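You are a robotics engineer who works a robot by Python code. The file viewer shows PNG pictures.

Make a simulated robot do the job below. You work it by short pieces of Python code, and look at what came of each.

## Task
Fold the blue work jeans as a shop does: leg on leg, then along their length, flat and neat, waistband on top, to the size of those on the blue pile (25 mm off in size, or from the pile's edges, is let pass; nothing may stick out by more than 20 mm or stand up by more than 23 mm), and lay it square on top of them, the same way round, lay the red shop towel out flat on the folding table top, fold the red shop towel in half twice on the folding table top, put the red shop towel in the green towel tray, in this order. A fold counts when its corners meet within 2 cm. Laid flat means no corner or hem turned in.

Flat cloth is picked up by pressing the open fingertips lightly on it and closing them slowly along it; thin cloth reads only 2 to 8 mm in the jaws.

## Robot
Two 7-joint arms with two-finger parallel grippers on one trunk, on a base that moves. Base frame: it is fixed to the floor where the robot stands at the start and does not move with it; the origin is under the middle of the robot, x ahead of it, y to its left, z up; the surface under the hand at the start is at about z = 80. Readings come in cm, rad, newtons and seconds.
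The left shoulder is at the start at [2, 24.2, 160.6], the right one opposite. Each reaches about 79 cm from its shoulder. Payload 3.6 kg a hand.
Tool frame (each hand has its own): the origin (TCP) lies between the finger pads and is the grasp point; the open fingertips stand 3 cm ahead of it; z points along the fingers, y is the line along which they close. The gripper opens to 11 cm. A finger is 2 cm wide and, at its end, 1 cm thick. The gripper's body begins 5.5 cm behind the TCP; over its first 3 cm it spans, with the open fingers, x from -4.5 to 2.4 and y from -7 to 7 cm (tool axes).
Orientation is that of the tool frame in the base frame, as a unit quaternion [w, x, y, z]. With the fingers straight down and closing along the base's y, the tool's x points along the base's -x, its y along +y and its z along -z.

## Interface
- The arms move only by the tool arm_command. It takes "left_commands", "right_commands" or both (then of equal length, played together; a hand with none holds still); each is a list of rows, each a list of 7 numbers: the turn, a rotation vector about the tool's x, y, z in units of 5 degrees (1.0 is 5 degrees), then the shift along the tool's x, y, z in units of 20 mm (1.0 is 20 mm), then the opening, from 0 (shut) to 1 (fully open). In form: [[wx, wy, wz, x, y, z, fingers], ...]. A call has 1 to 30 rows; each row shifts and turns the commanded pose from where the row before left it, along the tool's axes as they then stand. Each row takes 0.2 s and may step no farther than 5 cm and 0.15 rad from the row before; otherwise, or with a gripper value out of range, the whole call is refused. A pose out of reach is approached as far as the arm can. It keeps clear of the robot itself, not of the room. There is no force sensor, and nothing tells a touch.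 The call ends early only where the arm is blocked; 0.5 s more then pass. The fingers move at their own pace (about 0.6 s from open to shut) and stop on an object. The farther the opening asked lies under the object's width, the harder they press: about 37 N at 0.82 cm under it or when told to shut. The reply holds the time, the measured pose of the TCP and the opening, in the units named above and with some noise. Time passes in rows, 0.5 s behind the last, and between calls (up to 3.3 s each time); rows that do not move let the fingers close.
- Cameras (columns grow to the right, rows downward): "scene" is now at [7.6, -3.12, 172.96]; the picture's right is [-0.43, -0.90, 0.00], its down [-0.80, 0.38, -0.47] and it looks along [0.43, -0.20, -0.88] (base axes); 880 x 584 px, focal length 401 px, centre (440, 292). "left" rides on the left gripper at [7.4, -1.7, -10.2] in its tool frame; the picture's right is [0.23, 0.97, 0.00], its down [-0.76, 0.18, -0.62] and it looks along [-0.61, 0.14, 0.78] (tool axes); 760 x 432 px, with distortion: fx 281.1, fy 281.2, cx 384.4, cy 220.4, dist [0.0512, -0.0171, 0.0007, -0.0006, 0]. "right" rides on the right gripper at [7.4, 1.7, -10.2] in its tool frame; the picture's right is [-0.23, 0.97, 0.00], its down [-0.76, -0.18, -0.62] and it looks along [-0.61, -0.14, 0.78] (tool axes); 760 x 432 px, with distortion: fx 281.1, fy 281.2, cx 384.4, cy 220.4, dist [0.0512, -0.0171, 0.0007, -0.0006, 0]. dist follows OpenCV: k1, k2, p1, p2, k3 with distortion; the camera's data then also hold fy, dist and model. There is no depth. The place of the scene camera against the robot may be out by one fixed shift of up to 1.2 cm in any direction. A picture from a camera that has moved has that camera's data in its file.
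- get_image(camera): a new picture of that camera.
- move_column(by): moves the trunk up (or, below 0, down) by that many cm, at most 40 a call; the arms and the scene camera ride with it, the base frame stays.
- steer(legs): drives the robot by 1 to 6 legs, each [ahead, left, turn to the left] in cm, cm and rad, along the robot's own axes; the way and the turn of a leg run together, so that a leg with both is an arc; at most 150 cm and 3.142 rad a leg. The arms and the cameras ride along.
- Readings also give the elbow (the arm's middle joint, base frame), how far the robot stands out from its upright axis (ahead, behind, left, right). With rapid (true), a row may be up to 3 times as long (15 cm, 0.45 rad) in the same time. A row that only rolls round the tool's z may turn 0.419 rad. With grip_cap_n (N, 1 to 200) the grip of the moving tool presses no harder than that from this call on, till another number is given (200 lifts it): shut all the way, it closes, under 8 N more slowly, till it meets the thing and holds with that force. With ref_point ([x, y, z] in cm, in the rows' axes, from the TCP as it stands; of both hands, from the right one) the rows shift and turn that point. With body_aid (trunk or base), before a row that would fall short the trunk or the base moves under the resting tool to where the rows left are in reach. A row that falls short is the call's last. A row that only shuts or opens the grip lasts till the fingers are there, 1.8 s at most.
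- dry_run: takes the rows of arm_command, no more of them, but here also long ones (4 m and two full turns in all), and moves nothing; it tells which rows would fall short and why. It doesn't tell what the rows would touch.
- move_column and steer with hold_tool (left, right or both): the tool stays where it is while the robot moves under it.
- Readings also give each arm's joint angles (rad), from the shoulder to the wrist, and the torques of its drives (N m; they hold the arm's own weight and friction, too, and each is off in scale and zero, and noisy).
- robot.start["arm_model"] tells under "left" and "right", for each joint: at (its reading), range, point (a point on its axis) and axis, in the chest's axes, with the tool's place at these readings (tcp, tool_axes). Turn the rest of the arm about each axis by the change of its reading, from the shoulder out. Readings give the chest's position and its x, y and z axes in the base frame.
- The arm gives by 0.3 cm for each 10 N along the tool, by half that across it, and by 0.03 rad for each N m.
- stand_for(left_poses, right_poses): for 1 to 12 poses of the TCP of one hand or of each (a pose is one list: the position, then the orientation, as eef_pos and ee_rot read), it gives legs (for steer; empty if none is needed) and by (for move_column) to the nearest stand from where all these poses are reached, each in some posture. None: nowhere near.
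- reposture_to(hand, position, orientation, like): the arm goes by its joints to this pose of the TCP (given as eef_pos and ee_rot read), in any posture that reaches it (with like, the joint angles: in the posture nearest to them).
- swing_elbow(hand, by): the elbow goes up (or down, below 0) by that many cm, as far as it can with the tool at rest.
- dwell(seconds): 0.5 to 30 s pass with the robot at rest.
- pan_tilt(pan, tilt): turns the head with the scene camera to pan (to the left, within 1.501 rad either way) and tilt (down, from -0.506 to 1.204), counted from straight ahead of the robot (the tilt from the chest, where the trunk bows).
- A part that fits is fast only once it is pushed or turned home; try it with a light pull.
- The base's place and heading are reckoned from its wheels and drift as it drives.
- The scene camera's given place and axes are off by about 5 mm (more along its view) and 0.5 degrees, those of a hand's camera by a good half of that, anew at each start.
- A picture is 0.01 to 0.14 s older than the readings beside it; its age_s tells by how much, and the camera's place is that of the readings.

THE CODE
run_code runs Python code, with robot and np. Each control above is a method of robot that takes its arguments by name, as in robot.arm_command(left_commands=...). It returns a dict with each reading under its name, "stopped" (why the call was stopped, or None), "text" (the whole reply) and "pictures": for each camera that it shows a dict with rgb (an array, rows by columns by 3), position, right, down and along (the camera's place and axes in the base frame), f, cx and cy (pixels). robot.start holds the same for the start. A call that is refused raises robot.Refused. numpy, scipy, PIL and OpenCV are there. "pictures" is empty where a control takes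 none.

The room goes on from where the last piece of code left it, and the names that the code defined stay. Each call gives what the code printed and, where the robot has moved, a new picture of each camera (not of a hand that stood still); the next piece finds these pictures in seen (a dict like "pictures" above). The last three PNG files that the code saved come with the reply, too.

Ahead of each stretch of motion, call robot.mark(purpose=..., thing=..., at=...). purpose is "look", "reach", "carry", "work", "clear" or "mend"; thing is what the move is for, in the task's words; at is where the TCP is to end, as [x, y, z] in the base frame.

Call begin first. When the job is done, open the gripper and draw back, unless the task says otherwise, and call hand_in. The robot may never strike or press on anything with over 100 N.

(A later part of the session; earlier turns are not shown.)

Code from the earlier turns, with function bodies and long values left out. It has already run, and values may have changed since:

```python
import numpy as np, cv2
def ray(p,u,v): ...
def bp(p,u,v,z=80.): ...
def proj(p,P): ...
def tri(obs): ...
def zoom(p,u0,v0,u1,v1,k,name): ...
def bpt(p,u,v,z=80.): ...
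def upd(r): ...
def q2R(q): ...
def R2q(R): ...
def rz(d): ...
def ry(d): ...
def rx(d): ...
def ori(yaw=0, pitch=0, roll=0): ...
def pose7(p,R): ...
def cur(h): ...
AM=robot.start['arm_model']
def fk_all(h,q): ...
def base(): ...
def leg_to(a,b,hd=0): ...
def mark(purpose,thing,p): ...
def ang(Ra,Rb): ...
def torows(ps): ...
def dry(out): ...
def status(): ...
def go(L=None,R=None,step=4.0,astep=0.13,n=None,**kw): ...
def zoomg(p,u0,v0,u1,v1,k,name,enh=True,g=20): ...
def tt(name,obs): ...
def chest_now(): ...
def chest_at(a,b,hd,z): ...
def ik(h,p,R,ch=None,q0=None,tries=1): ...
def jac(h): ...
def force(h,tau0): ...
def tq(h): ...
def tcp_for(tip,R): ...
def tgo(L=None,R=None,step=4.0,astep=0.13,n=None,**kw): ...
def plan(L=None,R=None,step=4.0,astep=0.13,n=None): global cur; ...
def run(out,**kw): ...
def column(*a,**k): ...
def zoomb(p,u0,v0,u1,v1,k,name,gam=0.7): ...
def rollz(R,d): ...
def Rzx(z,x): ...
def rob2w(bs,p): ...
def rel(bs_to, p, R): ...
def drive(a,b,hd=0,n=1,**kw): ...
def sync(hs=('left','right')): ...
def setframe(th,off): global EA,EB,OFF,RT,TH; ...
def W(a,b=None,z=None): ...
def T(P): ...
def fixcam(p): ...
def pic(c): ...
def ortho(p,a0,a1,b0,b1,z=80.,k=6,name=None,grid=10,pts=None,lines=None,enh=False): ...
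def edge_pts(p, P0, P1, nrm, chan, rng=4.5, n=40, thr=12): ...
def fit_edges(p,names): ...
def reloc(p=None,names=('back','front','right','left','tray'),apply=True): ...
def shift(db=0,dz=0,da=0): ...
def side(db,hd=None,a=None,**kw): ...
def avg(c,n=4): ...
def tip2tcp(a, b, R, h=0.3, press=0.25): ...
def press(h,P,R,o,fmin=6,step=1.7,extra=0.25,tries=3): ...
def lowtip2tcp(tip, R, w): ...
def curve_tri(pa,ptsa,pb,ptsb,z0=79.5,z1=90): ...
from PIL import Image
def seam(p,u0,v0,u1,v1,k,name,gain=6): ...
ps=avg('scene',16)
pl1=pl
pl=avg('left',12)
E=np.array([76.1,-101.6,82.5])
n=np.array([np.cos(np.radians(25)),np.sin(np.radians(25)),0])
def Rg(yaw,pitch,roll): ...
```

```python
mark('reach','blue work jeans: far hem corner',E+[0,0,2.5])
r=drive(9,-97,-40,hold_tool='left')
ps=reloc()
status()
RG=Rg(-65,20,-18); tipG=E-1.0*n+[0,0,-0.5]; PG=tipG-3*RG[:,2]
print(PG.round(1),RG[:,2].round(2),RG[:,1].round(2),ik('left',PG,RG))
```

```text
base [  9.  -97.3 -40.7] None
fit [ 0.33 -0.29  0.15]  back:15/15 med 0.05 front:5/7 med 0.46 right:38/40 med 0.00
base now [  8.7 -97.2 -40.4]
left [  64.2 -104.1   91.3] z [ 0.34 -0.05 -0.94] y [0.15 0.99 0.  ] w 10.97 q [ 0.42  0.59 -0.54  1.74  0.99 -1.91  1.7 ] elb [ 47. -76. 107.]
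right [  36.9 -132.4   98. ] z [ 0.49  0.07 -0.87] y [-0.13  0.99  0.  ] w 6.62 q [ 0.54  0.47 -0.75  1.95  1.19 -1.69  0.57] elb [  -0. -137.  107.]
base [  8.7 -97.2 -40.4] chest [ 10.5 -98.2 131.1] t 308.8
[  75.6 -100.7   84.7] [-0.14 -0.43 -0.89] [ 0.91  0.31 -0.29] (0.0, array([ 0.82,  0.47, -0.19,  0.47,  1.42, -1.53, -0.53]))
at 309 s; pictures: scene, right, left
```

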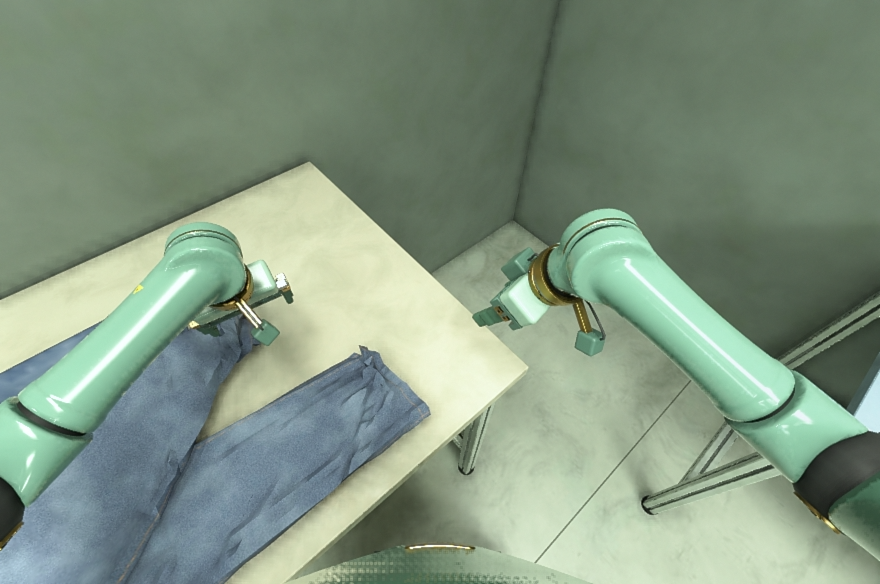

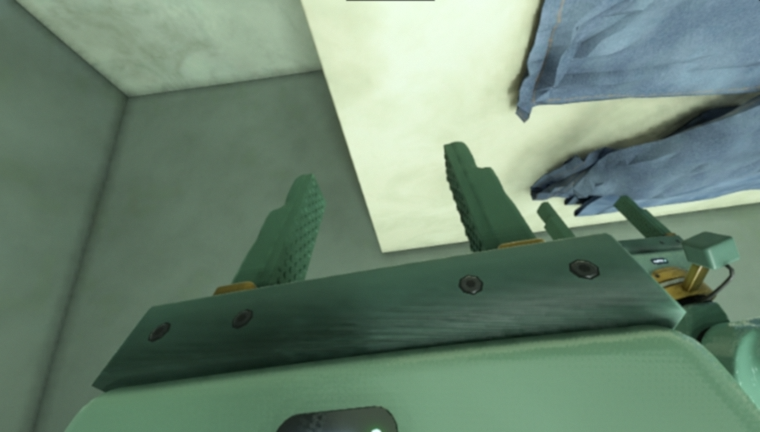

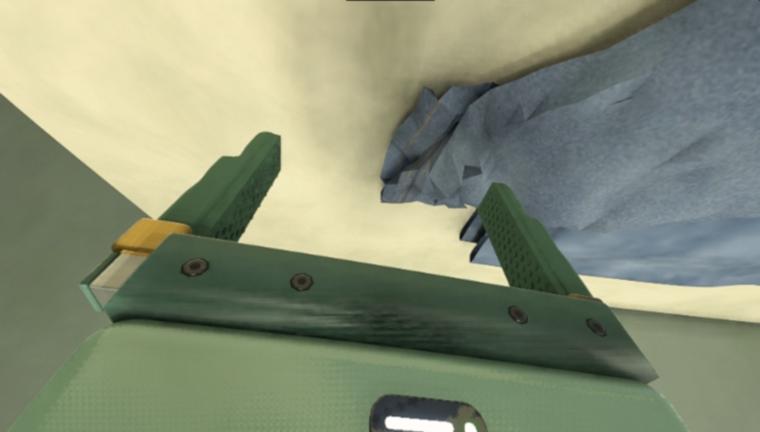

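```python
pr=avg('right',8)
tgo(L=[(PG-5.0*RG[:,2],RG,0.5)],step=3,astep=0.14)
status()
pl2=avg('left',8); pr=avg('right',8)
seam(pl2,280,60,560,260,4,'z.png',8)
zoomb(pr,510,110,650,240,8,'z2.png',gam=0.8)
```

```text
left err [0.14 0.01 0.14] 0.4 w 5.5 rows 9
left [ 76.5 -98.6  89.3] z [-0.15 -0.43 -0.89] y [ 0.91  0.3  -0.29] w 5.5 q [ 0.76  0.65 -0.42  0.76  1.73 -1.61 -0.32] elb [ 53. -79. 113.]
right [  36.9 -132.4   98.1] z [ 0.49  0.07 -0.87] y [-0.13  0.99  0.  ] w 6.62 q [ 0.54  0.47 -0.75  1.95  1.19 -1.69  0.57] elb [  -0. -137.  107.]
base [  8.7 -97.2 -40.4] chest [ 10.5 -98.2 131.1] t 311.1
at 311 s; pictures: scene, left, z.png, z2.png
```

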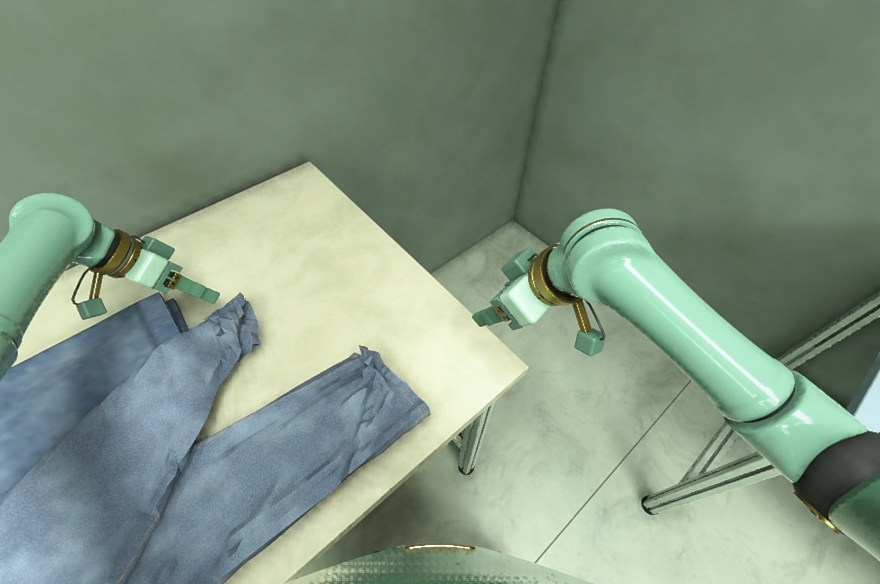

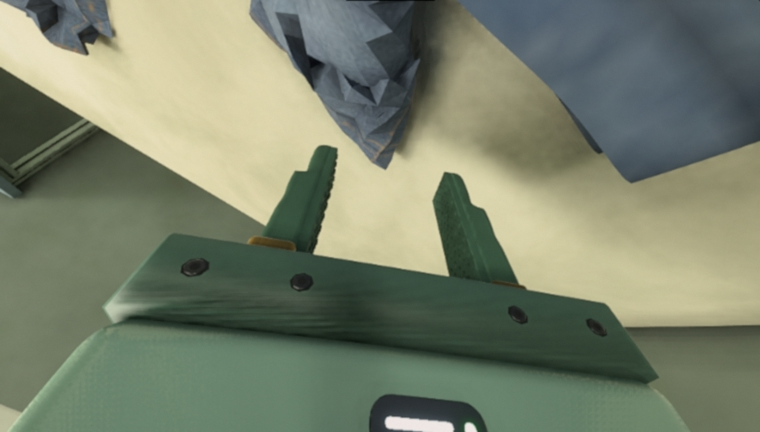

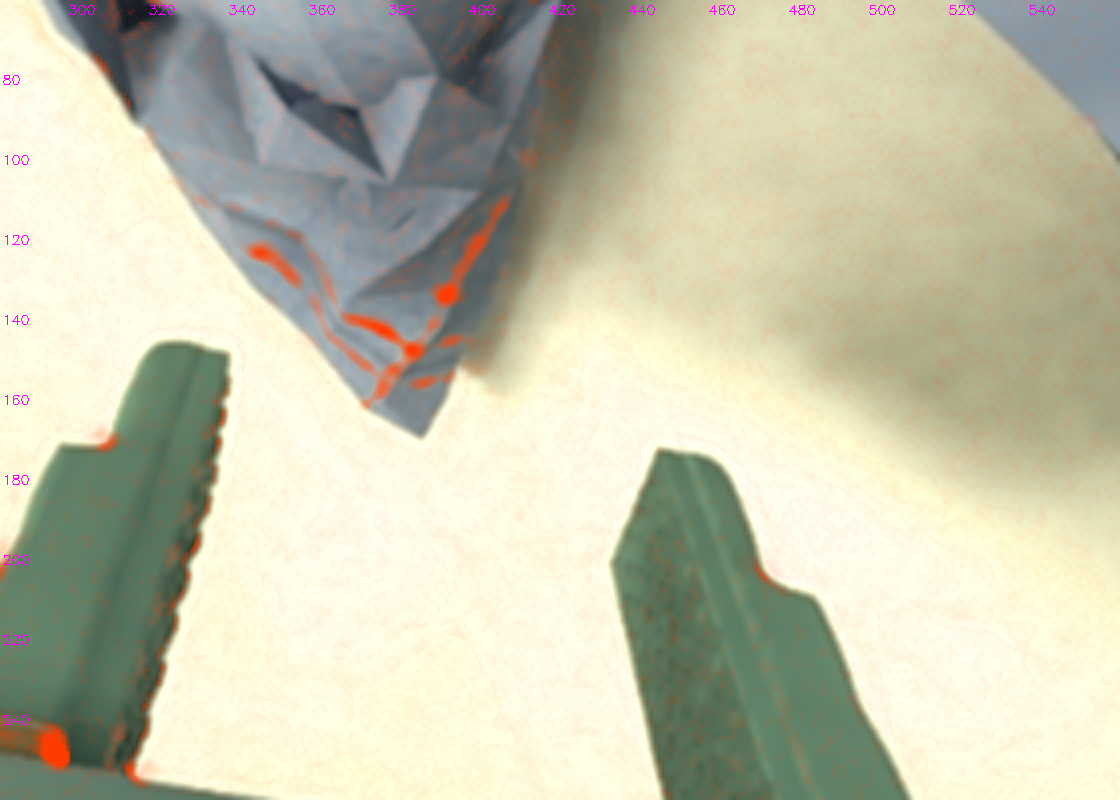

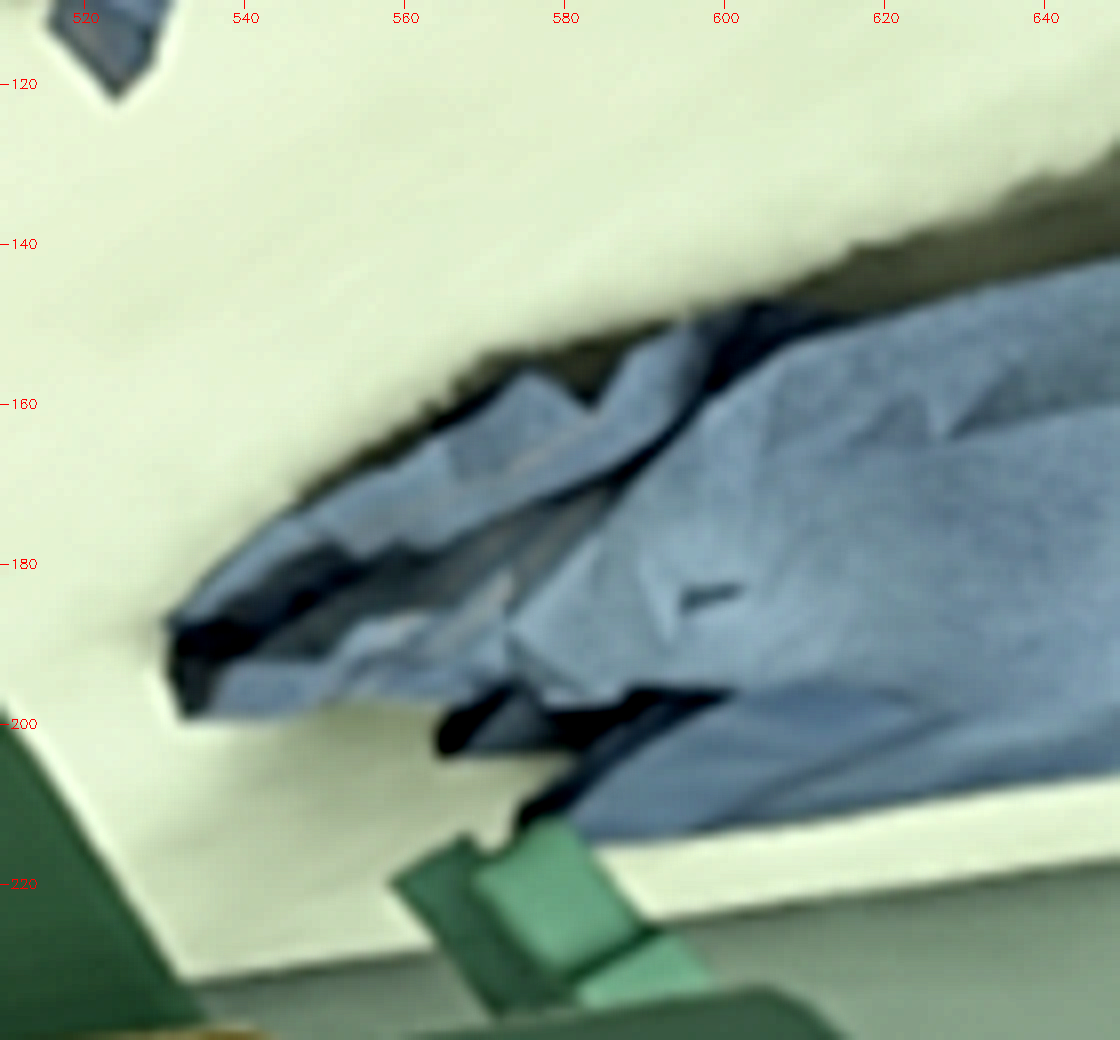

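```python
tt('X',[(pl1,383.5,125.5),(pl,378,201),(pl2,385,169)])
tt('seam@st2',[(pl1,405,118),(pl,404,201),(pl2,383,147)])
tt('spike',[(pl1,469,104),(pl,464,206.5),(pl2,420,60)])
tt('bump2',[(pl1,464,43),(pl,479,172),(pl2,388,79)])
def fingers(P,R,w):
    return [P+R@np.array([x,s*(w/2+d),3]) for s in (1,-1) for d in (0,) for x in (-1,1)]
im=pl2['rgb'].copy()
for q in fingers(PG,RG,5.5):
    u=proj(pl2,W(q)); cv2.circle(im,(int(u[0]),int(u[1])),2,(255,0,255),-1); print(q.round(1))
Image.fromarray(im[40:240,260:520]).resize((1040,800),Image.BICUBIC).save('z.png')
```

```text
X [  76.7 -103.8   82.2] [(-1.7, 0.4), (-0.1, 1.6), (0.9, -3.2)]
seam@st2 [  75.4 -101.5   82.9] [(-0.9, 0.3), (-1.2, 2.0), (0.6, -4.4)]
spike [ 74.2 -96.   83.1] [(4.0, -1.0), (-0.4, -1.5), (-2.2, 6.9)]
bump2 [ 71.8 -96.8  81.9] [(-0.3, 20.0), (-15.6, 4.4), (-8.8, -47.4)]
[  78.1 -102.    81.5]
[  77.3 -100.3   80.9]
[  73.1 -103.7   83.1]
[  72.3 -102.    82.5]
at 311 s; pictures: z.png
```

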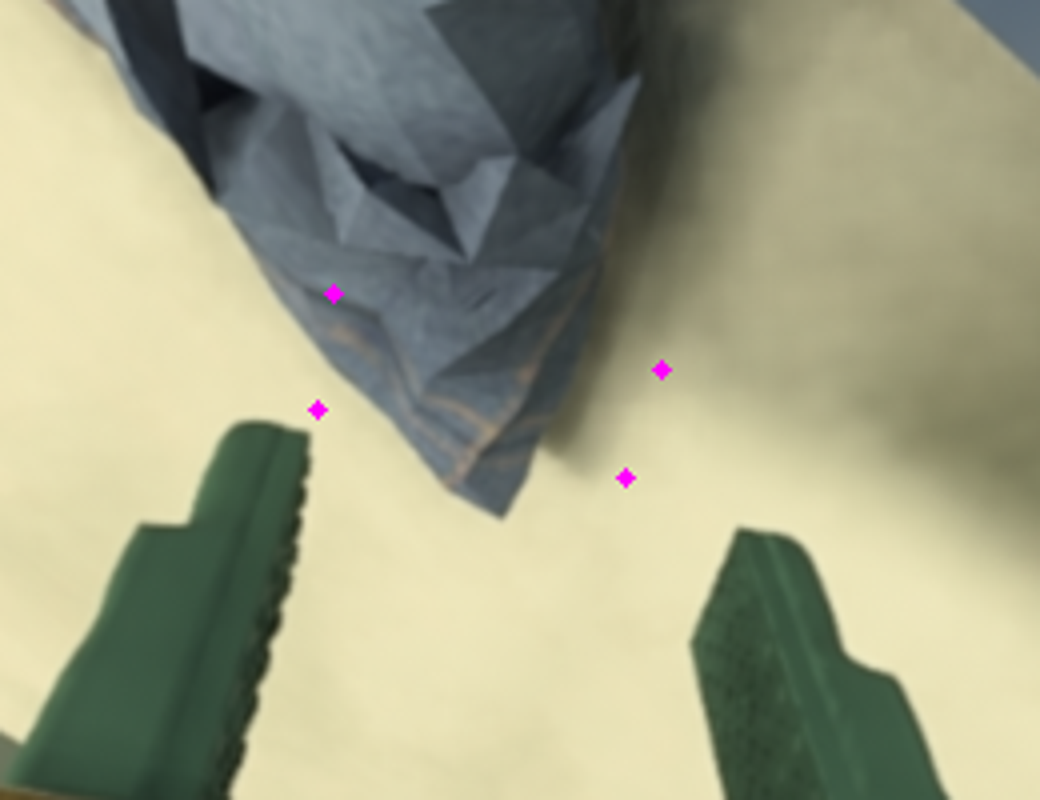

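```python
RG=Rg(-74,18,-15); tipG=np.array([74.7,-100.7,81.6]); PG=tipG-3*RG[:,2]
print(PG.round(1),ik('left',PG,RG),ik('left',PG-[0,0,0.6],RG))
for q in fingers(PG,RG,4.8): print(q.round(1))
tgo(L=[(PG,RG,0.44),(PG+[-0.2,0,-0.6],RG,0.0),(PG+[-0.2,0,-0.6],RG,0.0)],n=[4,6,1])
status()
```

```text
[ 75.2 -99.6  84.4] (0.0, array([ 0.85,  0.53, -0.49,  0.48,  1.62, -1.51, -0.61])) (0.0, array([ 0.88,  0.51, -0.49,  0.4 ,  1.61, -1.48, -0.66]))
[  77.2 -101.2   81.3]
[ 76.7 -99.3  80.7]
[  72.7 -102.1   82.5]
[  72.2 -100.2   81.9]
left err [0.03 0.09 0.16] 0.1 w 0.27 rows 11
left [ 75.  -99.5  83.9] z [-0.17 -0.36 -0.92] y [ 0.95  0.19 -0.25] w 0.27 q [ 0.84  0.52 -0.47  0.48  1.6  -1.5  -0.62] elb [ 53. -84. 113.]
right [  36.9 -132.4   98. ] z [ 0.49  0.07 -0.87] y [-0.13  0.99  0.  ] w 6.62 q [ 0.54  0.47 -0.75  1.95  1.19 -1.69  0.57] elb [  -0. -137.  107.]
base [  8.7 -97.2 -40.4] chest [ 10.5 -98.3 131.1] t 314.0
at 314 s; pictures: scene, left
```

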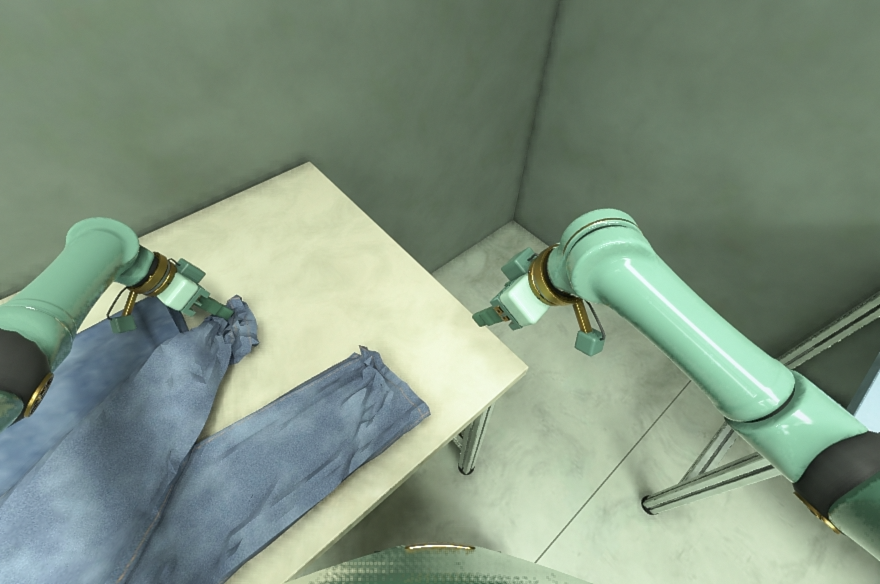

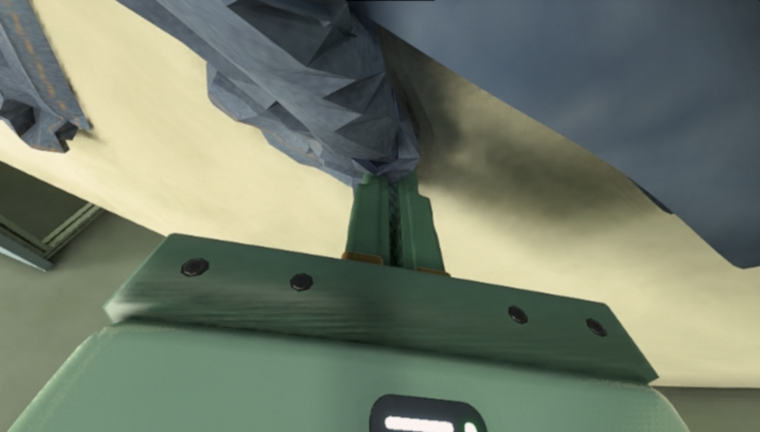

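```python
P1=np.array([73,-100.5,92.]); P2=np.array([60,-106,101.]); R2=Rg(-82,20,-15)
print(ik('left',P2,R2))
mark('work','blue work jeans: leg on leg',P2)
tgo(L=[(P1,RG,0.0),(P2,R2,0.0)],step=2.2)
status()
```

```text
(0.0, array([ 0.57,  0.79, -0.48,  1.77,  1.88, -1.89,  0.38]))
left err [-0.01  0.09 -0.05] 0.4 w 0.28 rows 12
left [  60.  -105.9  101. ] z [-0.21 -0.37 -0.91] y [ 0.97  0.05 -0.24] w 0.28 q [ 0.61  0.84 -0.56  1.78  1.88 -1.81  0.35] elb [ 53. -73. 114.]
right [  36.9 -132.4   98. ] z [ 0.49  0.07 -0.87] y [-0.13  0.99  0.  ] w 6.62 q [ 0.54  0.47 -0.75  1.95  1.19 -1.69  0.57] elb [  -0. -137.  107.]
base [  8.7 -97.2 -40.4] chest [ 10.5 -98.3 131.1] t 316.9
at 317 s; pictures: scene, left
```

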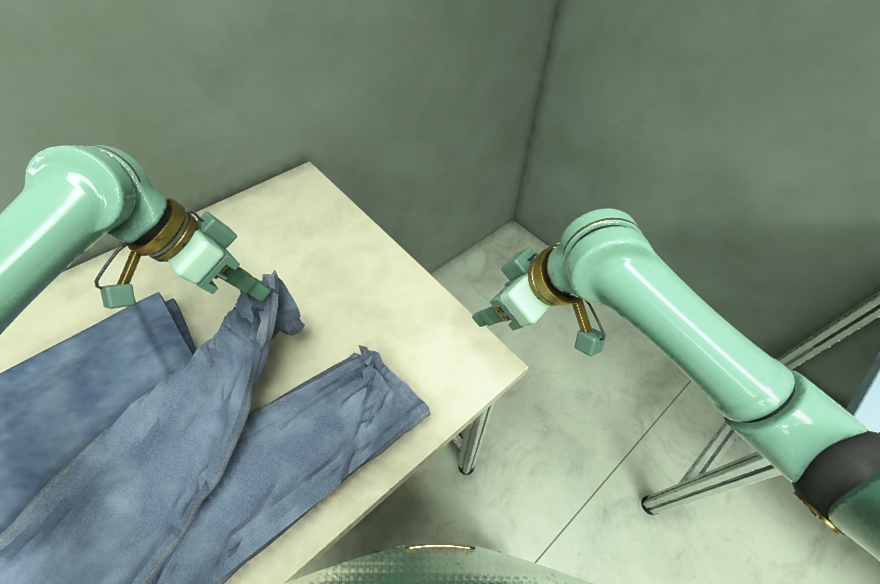

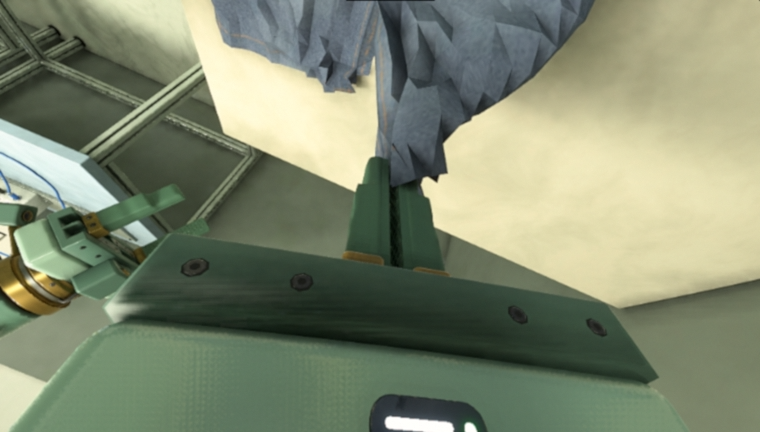

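```python
ps=avg('scene',12); pr=avg('right',10); pl=avg('left',8)
seam(ps,130,255,330,520,4,'z.png',10)
seam(pr,480,60,760,260,4,'z2.png',8)
seam(pl,300,0,620,220,3.5,'z3.png',8)
```

```text
at 320 s; pictures: z.png, z2.png, z3.png
```

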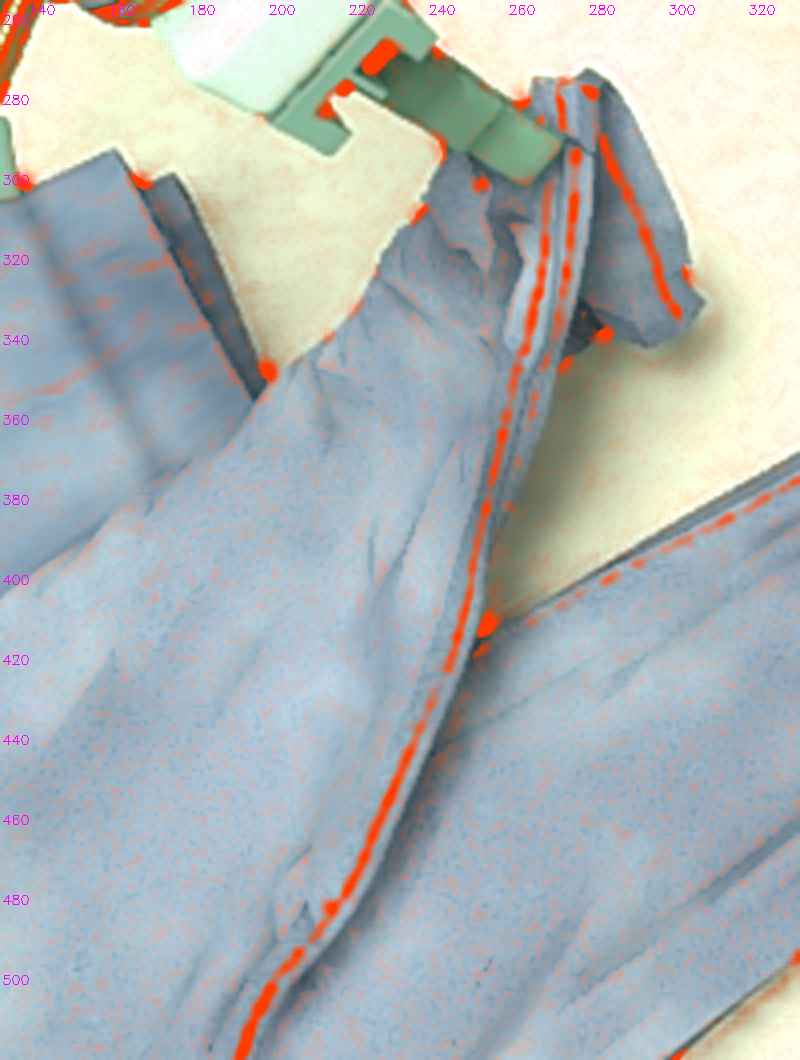

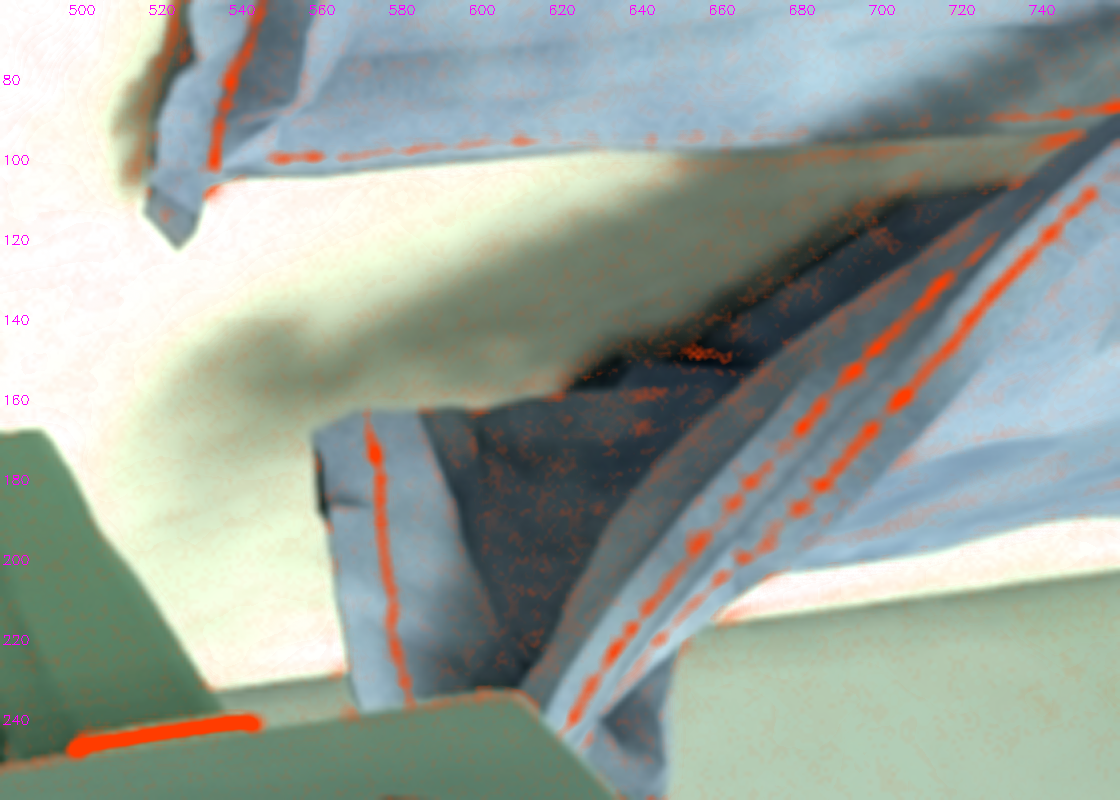

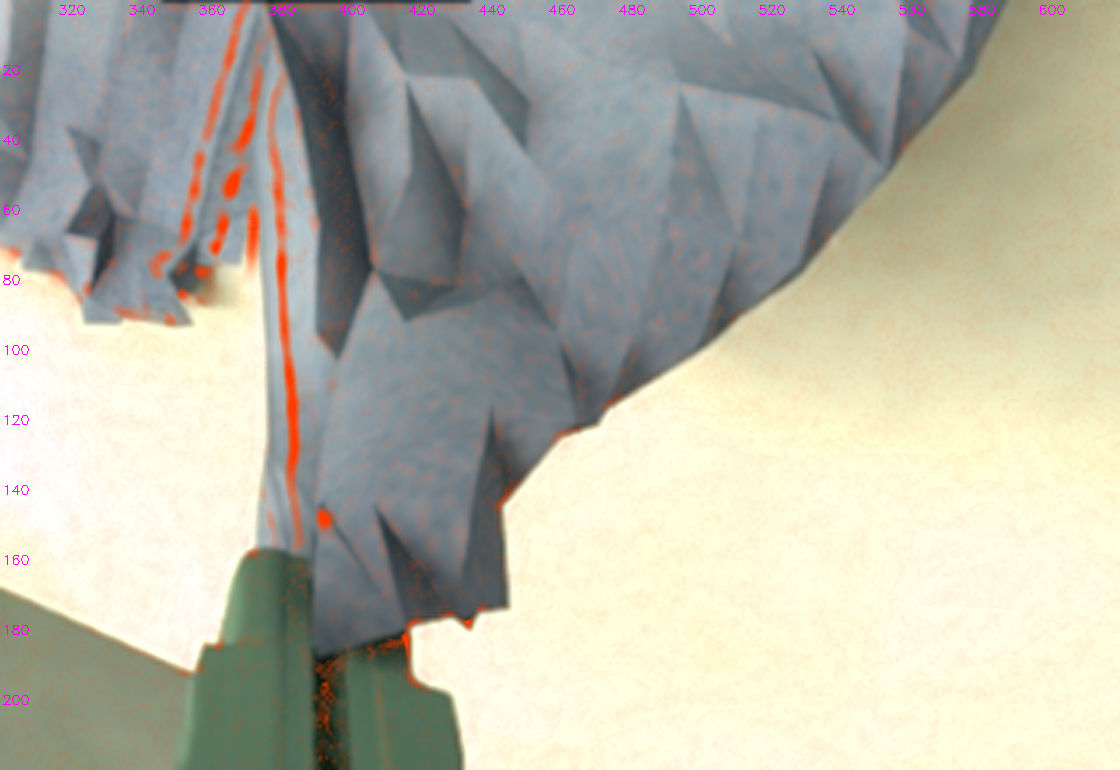

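```python
tt('hang',[(ps,305,330),(pr,558,168)])
tt('hang stitch',[(ps,299,334),(pr,571,162)])
RRa=ori(70,55); 
for s in (90,-90): print(s,rollz(ori(80,45),s)[:,0].round(2))
for bs in [(8.7,-97.2,-40.4),(9,-99,-28),(9,-101,-20),(9,-102,-12)]:
  for zc in (131,125):
    ch=chest_at(*bs,zc)
    a1=ik('right',np.array([50,-112,89.]),RRa,ch,tries=2)
    RRf=rollz(ori(75,45),90); RRf=RRf if RRf[0,0]>0 else rollz(ori(75,45),-90)
    a2=ik('right',np.array([51,-117,85.]),RRf,ch,q0=a1[1],tries=1)
    l1=ik('left',np.array([47,-107,106.]),Rg(-82,20,0),ch,tries=1)
    l2=ik('left',np.array([35.5,-113,85.]),Rg(-85,15,35),ch,tries=2)
    print(bs,zc,a1[0],a2,l1[0],l2)
```

```text
hang [  59.4 -109.4   85.4] [(-0.0, 0.1), (-0.1, 0.1)]
hang stitch [  59.1 -108.1   85.2] [(-0.1, 2.1), (-2.0, 2.4)]
90 [-0.98  0.17 -0.  ]
-90 [ 0.98 -0.17 -0.  ]
(8.7, -97.2, -40.4) 131 0.0 (1.06, array([ 0.91, -0.33, -0.68,  0.29,  1.57, -1.39, -2.97])) 0.0 (0.0, array([ 0.31,  0.22, -1.32,  1.8 ,  0.4 , -2.18,  1.32]))
(8.7, -97.2, -40.4) 125 0.0 (0.0, array([ 0.83, -0.23, -0.66,  0.71,  1.58, -1.64, -2.62])) 0.0 (0.0, array([ 0.26,  0.19, -1.22,  1.99,  0.49, -2.44,  1.31]))
(9, -99, -28) 131 0.0 (0.0, array([ 0.66, -0.02, -0.64,  0.88,  1.56, -1.48, -2.64])) 0.0 (0.0, array([ 0.38,  0.15, -1.44,  1.74,  0.37, -2.07,  1.19]))
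(9, -99, -28) 125 0.0 (0.0, array([ 0.65,  0.05, -0.64,  1.18,  1.6 , -1.64, -2.37])) 0.0 (0.0, array([ 0.36,  0.14, -1.36,  1.93,  0.49, -2.33,  1.2 ]))
(9, -101, -20) 131 0.0 (0.0, array([ 0.56,  0.17, -0.7 ,  1.13,  1.59, -1.38, -2.51])) 0.0 (0.0, array([ 0.4 ,  0.14, -1.5 ,  1.74,  0.34, -1.99,  1.08]))
(9, -101, -20) 125 0.0 (0.0, array([ 0.6 ,  0.25, -0.73,  1.38,  1.63, -1.47, -2.27])) 0.0 (0.0, array([ 0.39,  0.13, -1.43,  1.93,  0.47, -2.25,  1.1 ]))
(9, -102, -12) 131 0.0 (0.0, array([ 0.48,  0.34, -0.71,  1.32,  1.6 , -1.27, -2.43])) 0.0 (0.0, array([ 0.43,  0.1 , -1.56,  1.71,  0.32, -1.91,  0.98]))
(9, -102, -12) 125 0.0 (0.0, array([ 0.48,  0.38, -0.65,  1.55,  1.6 , -1.42, -2.19])) 0.0 (0.0, array([ 0.44,  0.09, -1.5 ,  1.9 ,  0.46, -2.17,  1.01]))
at 320 s; pictures: none, as the robot has not moved
```

```python
print(np.round(AM['right']['range'],2))
P3=np.array([48,-107,106.]); R3=Rg(-82,20,0)
mark('work','blue work jeans: leg on leg',P3)
tgo(L=[(P3,R3,0.0)],step=2.5)
r=drive(9,-100,-22,hold_tool='left')
ps=reloc(); status()
```

```text
[[-1.15  2.97]
 [-0.4   2.57]
 [-2.57  2.57]
 [ 0.03  2.51]
 [-2.86  2.86]
 [-2.86  2.86]
 [-3.    3.  ]]
left err [ 0.11  0.11 -0.18] 0.4 w 0.28 rows 6
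base [  8.9 -99.8 -21.4] None
fit [-0.62  0.45 -0.31]  back:13/14 med 0.12 front:9/9 med 0.27 right:32/36 med 0.02
base now [   9.3 -100.1  -22. ]
left [  48.5 -107.   105.8] z [ 0.05 -0.34 -0.94] y [0.99 0.14 0.  ] w 0.28 q [ 0.84  0.53 -0.93  2.14  1.68 -2.08  0.91] elb [ 47. -74. 112.]
right [  47.5 -124.9   98. ] z [ 0.45  0.22 -0.87] y [-0.44  0.9   0.  ] w 6.62 q [ 0.54  0.47 -0.75  1.94  1.19 -1.69  0.57] elb [  14. -141.  107.]
base [   9.3 -100.1  -22. ] chest [  11.6 -100.6  131. ] t 324.6
at 325 s; pictures: scene, right, left
```

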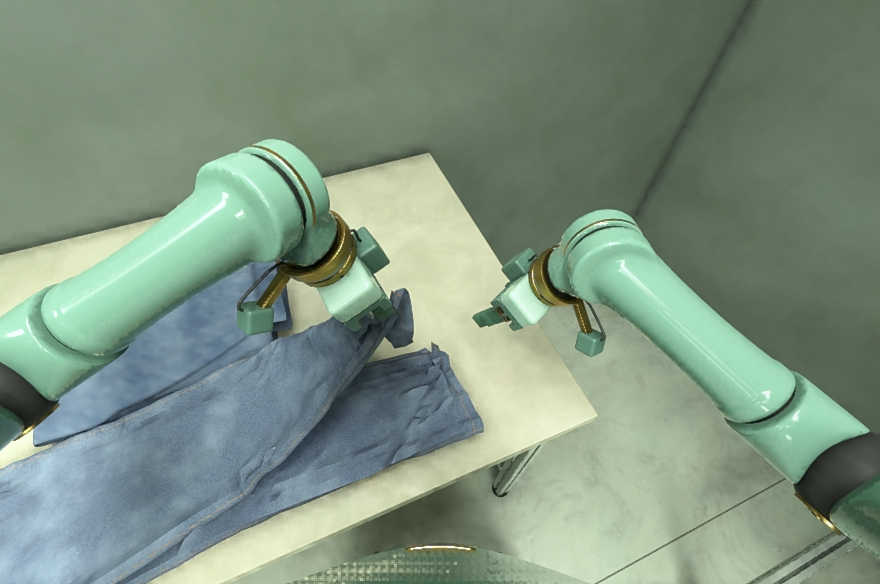

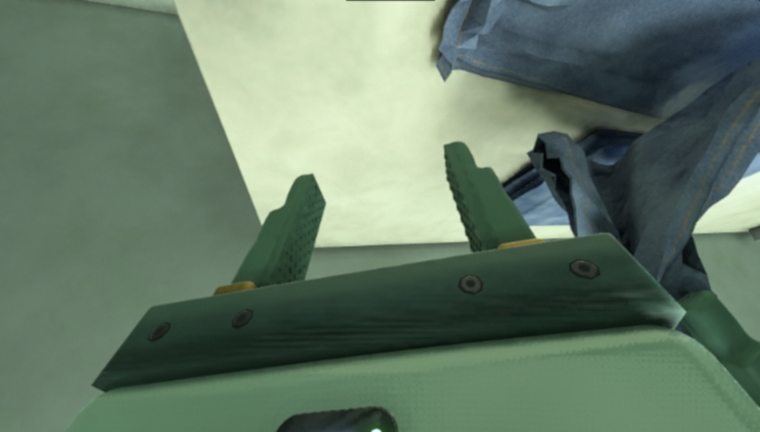

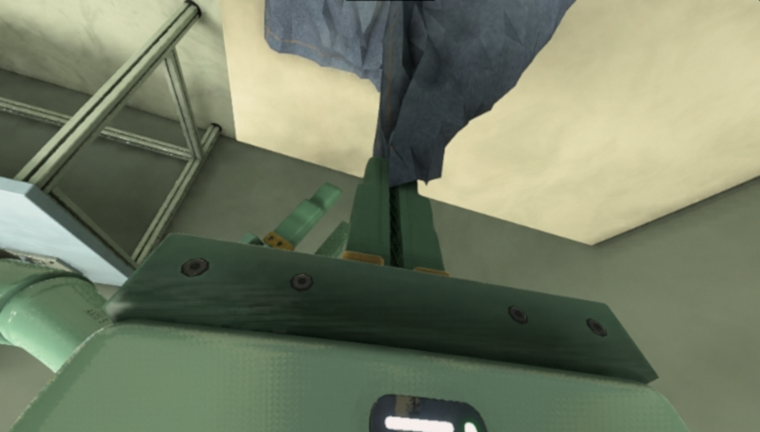

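```python
ps=avg('scene',12); pr=avg('right',10)
seam(ps,330,270,450,390,8,'z.png',10)
seam(pr,490,100,720,300,5,'z2.png',8)
ortho(ps,25,80,-130,-40,z=82,k=10,name='o.png',enh=True)
```

```text
at 325 s; pictures: z.png, z2.png, o.png
```

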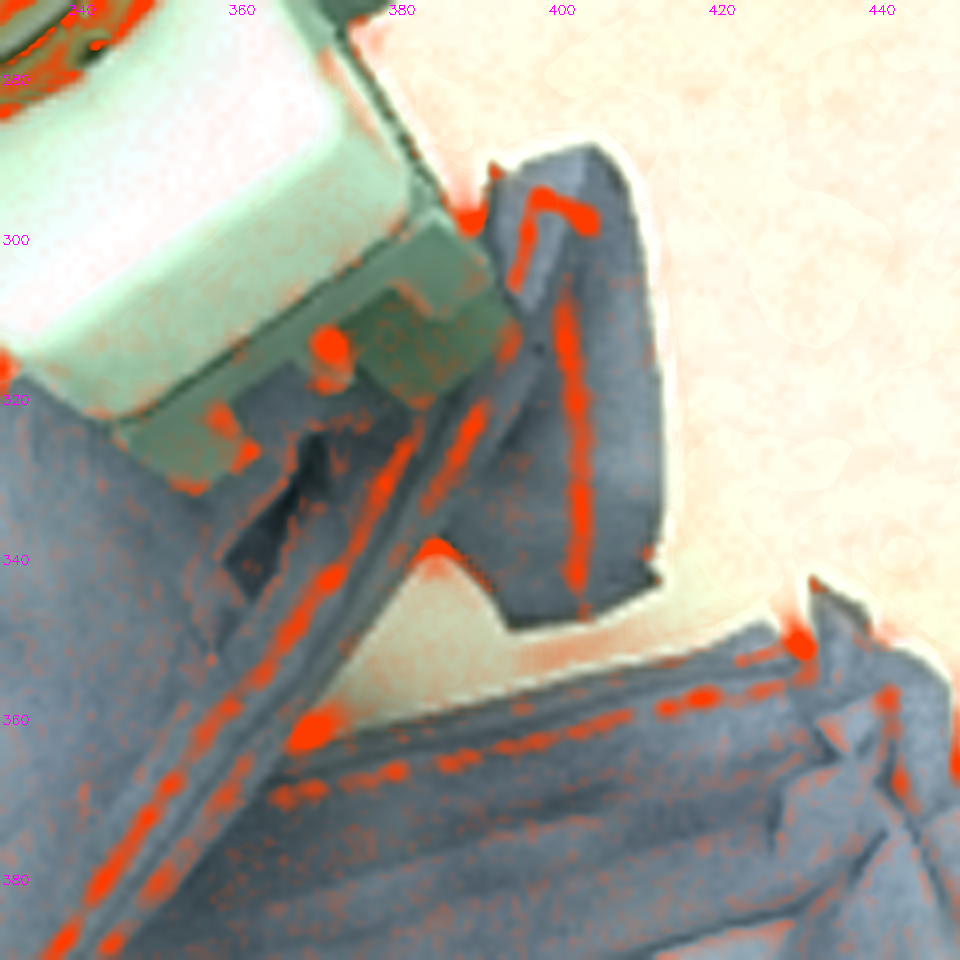

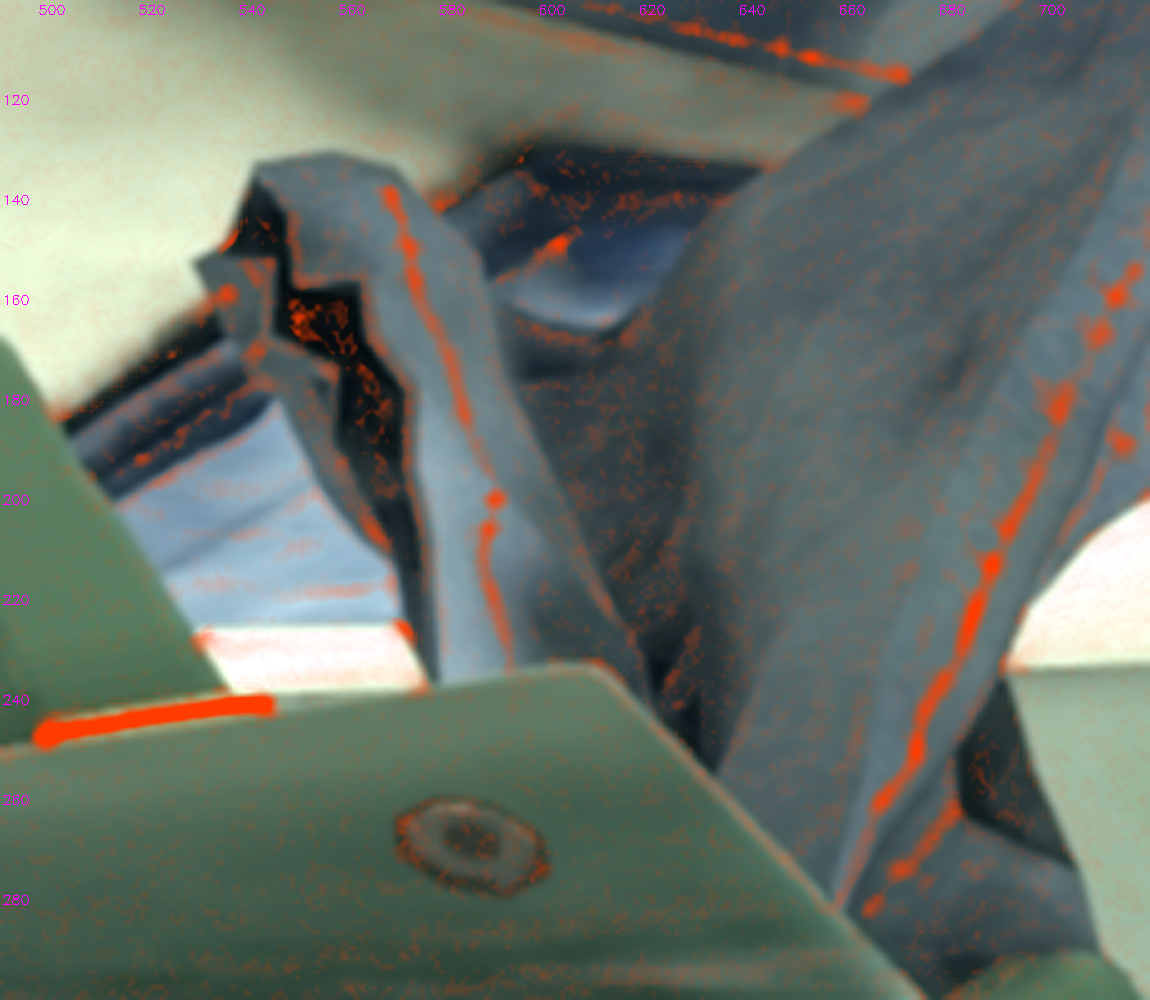

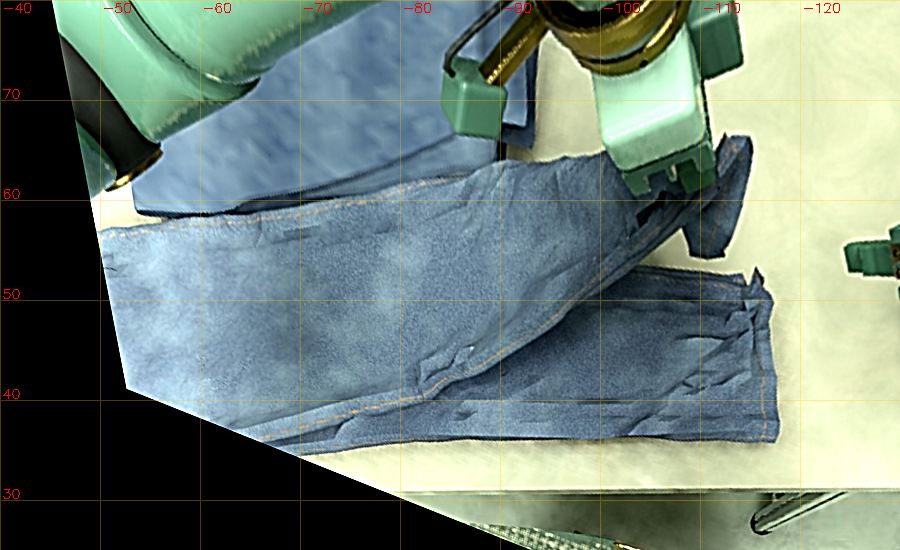

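```python
tt('c1',[(ps,412,342.5),(pr,541,132)])
tt('c1b',[(ps,412,342.5),(pr,528,152)])
tt('stitch bottom',[(ps,402.5,347),(pr,567,134)])
tt('inner bottom',[(ps,393.5,348.5),(pr,584,150)])
tt('edge mid',[(ps,412.5,320),(pr,571,179)])
tt('st mid',[(ps,401,310),(pr,588,200)])
print(T(pr['position']).round(1))
```

```text
c1 [  49.7 -111.3   90.6] [(0.0, 0.1), (-0.1, 0.2)]
c1b [  50.2 -111.6   91.1] [(0.3, -5.1), (7.5, -9.0)]
stitch bottom [  49.2 -109.7   91. ] [(0.0, 0.3), (-0.4, 0.5)]
inner bottom [  49.2 -108.4   92.1] [(-0.0, -1.6), (2.6, -2.9)]
edge mid [  49.6 -111.6   95.5] [(-0.1, 5.8), (-8.9, 10.6)]
st mid [  50.5 -110.3   96.9] [(-0.3, 8.5), (-12.8, 14.5)]
[  36.5 -128.3  103.2]
at 325 s; pictures: none, as the robot has not moved
```

```python
RA=ori(80,60); tipA=np.array([50.1,-108.4,91.5]); PA=tipA-3*RA[:,2]
print(PA.round(1),ik('right',PA,RA),ik('right',PA-6*RA[:,2],RA))
mark('reach','blue work jeans: inseam corner of the hem',PA)
tgo(R=[(PA-6*RA[:,2],RA,0.6)],step=3,astep=0.14)
status()
pr2=avg('right',8); ps=avg('scene',6)
im=pr2['rgb'].copy()
for q in fingers(PA,RA,6.6)+fingers(PA,RA,0):
    u=proj(pr2,W(q)); cv2.circle(im,(int(u[0]),int(u[1])),2,(255,0,255),-1)
pp=dict(pr2); pp['rgb']=im
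seam(pp,260,60,520,270,4,'z.png',8)
```

```text
[  49.6 -111.    93. ] (0.0, array([ 0.48,  0.09, -0.57,  1.31,  1.77, -1.59, -0.88])) (0.0, array([ 0.49,  0.18, -0.49,  1.42,  1.89, -1.73, -0.78]))
right err [ 0.07  0.15 -0.07] 0.2 w 6.62 rows 8
left [  48.6 -107.1  106. ] z [ 0.05 -0.34 -0.94] y [ 0.99  0.14 -0.  ] w 0.28 q [ 0.84  0.53 -0.93  2.14  1.68 -2.08  0.91] elb [ 47. -74. 112.]
right [  48.8 -115.9   95.9] z [ 0.15  0.85 -0.5 ] y [-0.98  0.17  0.  ] w 6.62 q [ 0.58  0.31 -0.71  1.41  1.98 -1.5  -0.86] elb [  18. -137.  106.]
base [   9.3 -100.1  -22. ] chest [  11.5 -100.7  131.2] t 327.2
at 327 s; pictures: scene, right, z.png
```

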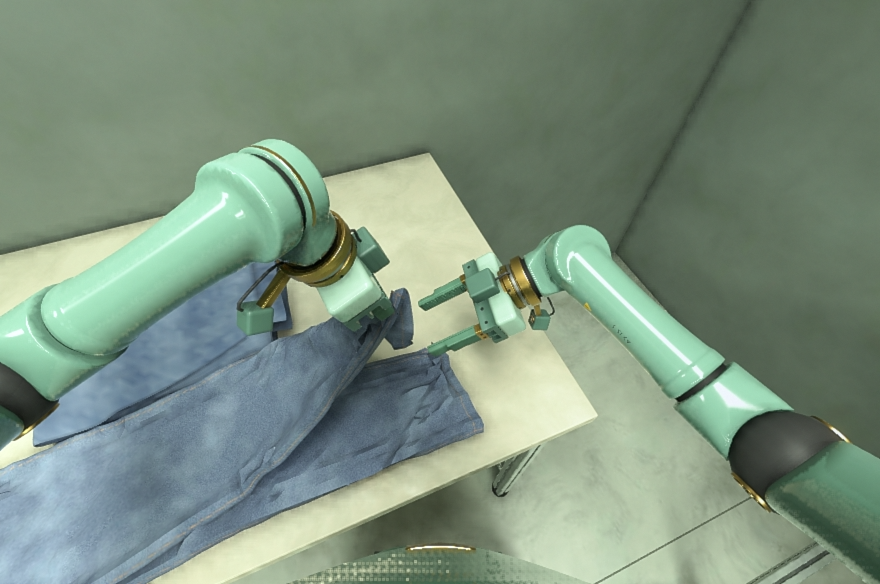

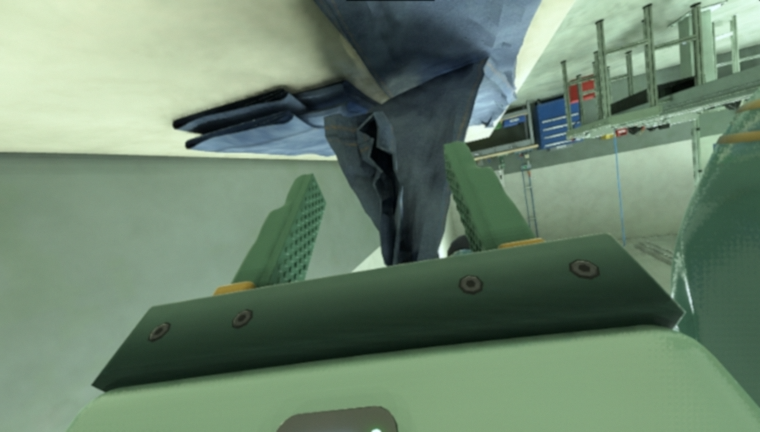

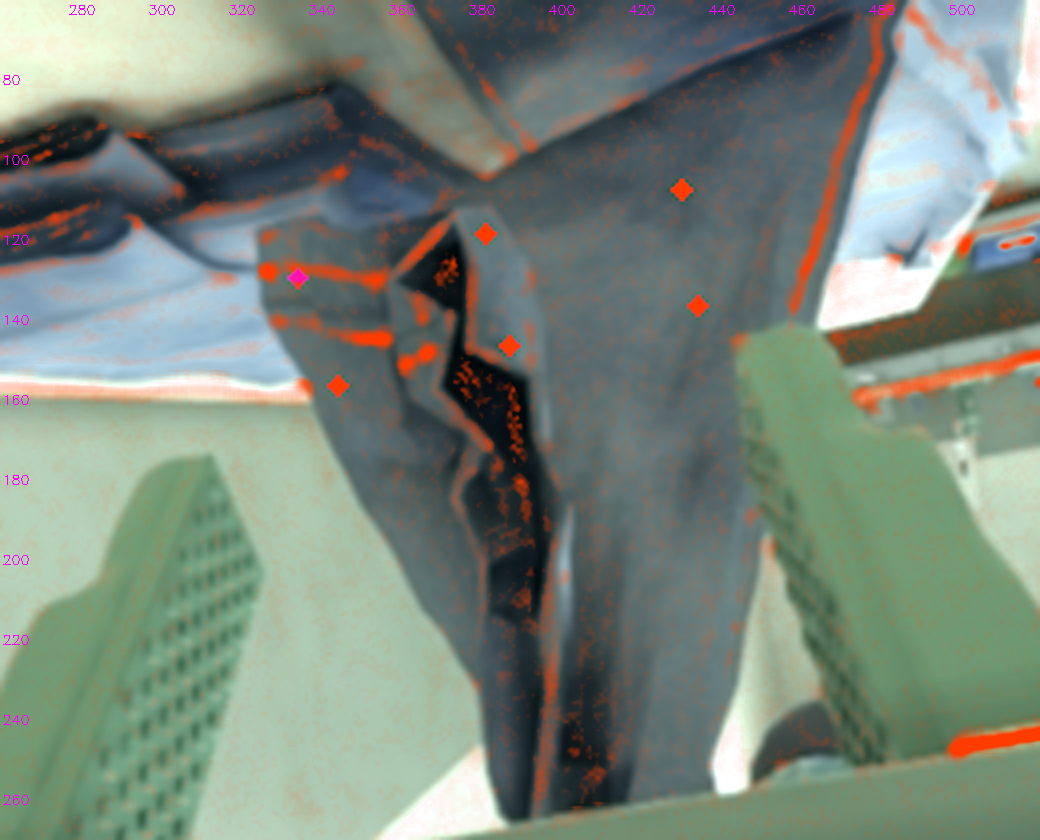

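```python
RA=ori(72,60); tipA=np.array([51.2,-108.6,91.4]); PA=tipA-3*RA[:,2]
tgo(R=[(PA,RA,0.62),(PA,RA,0.0),(PA,RA,0.0)],n=[4,5,1])
status()
```

```text
right err [-0.05  0.04 -0.09] 0.2 w 0.39 rows 10
left [  48.6 -107.1  106. ] z [ 0.05 -0.34 -0.94] y [0.99 0.15 0.  ] w 0.28 q [ 0.84  0.53 -0.93  2.14  1.68 -2.08  0.91] elb [ 47. -74. 112.]
right [  50.3 -111.    92.8] z [ 0.27  0.82 -0.5 ] y [-0.95  0.31  0.  ] w 0.39 q [ 0.49  0.18 -0.71  1.39  1.72 -1.3  -0.85] elb [  17. -133.  104.]
base [   9.3 -100.1  -22. ] chest [  11.5 -100.7  131.2] t 335.0
at 335 s; pictures: scene, right
```

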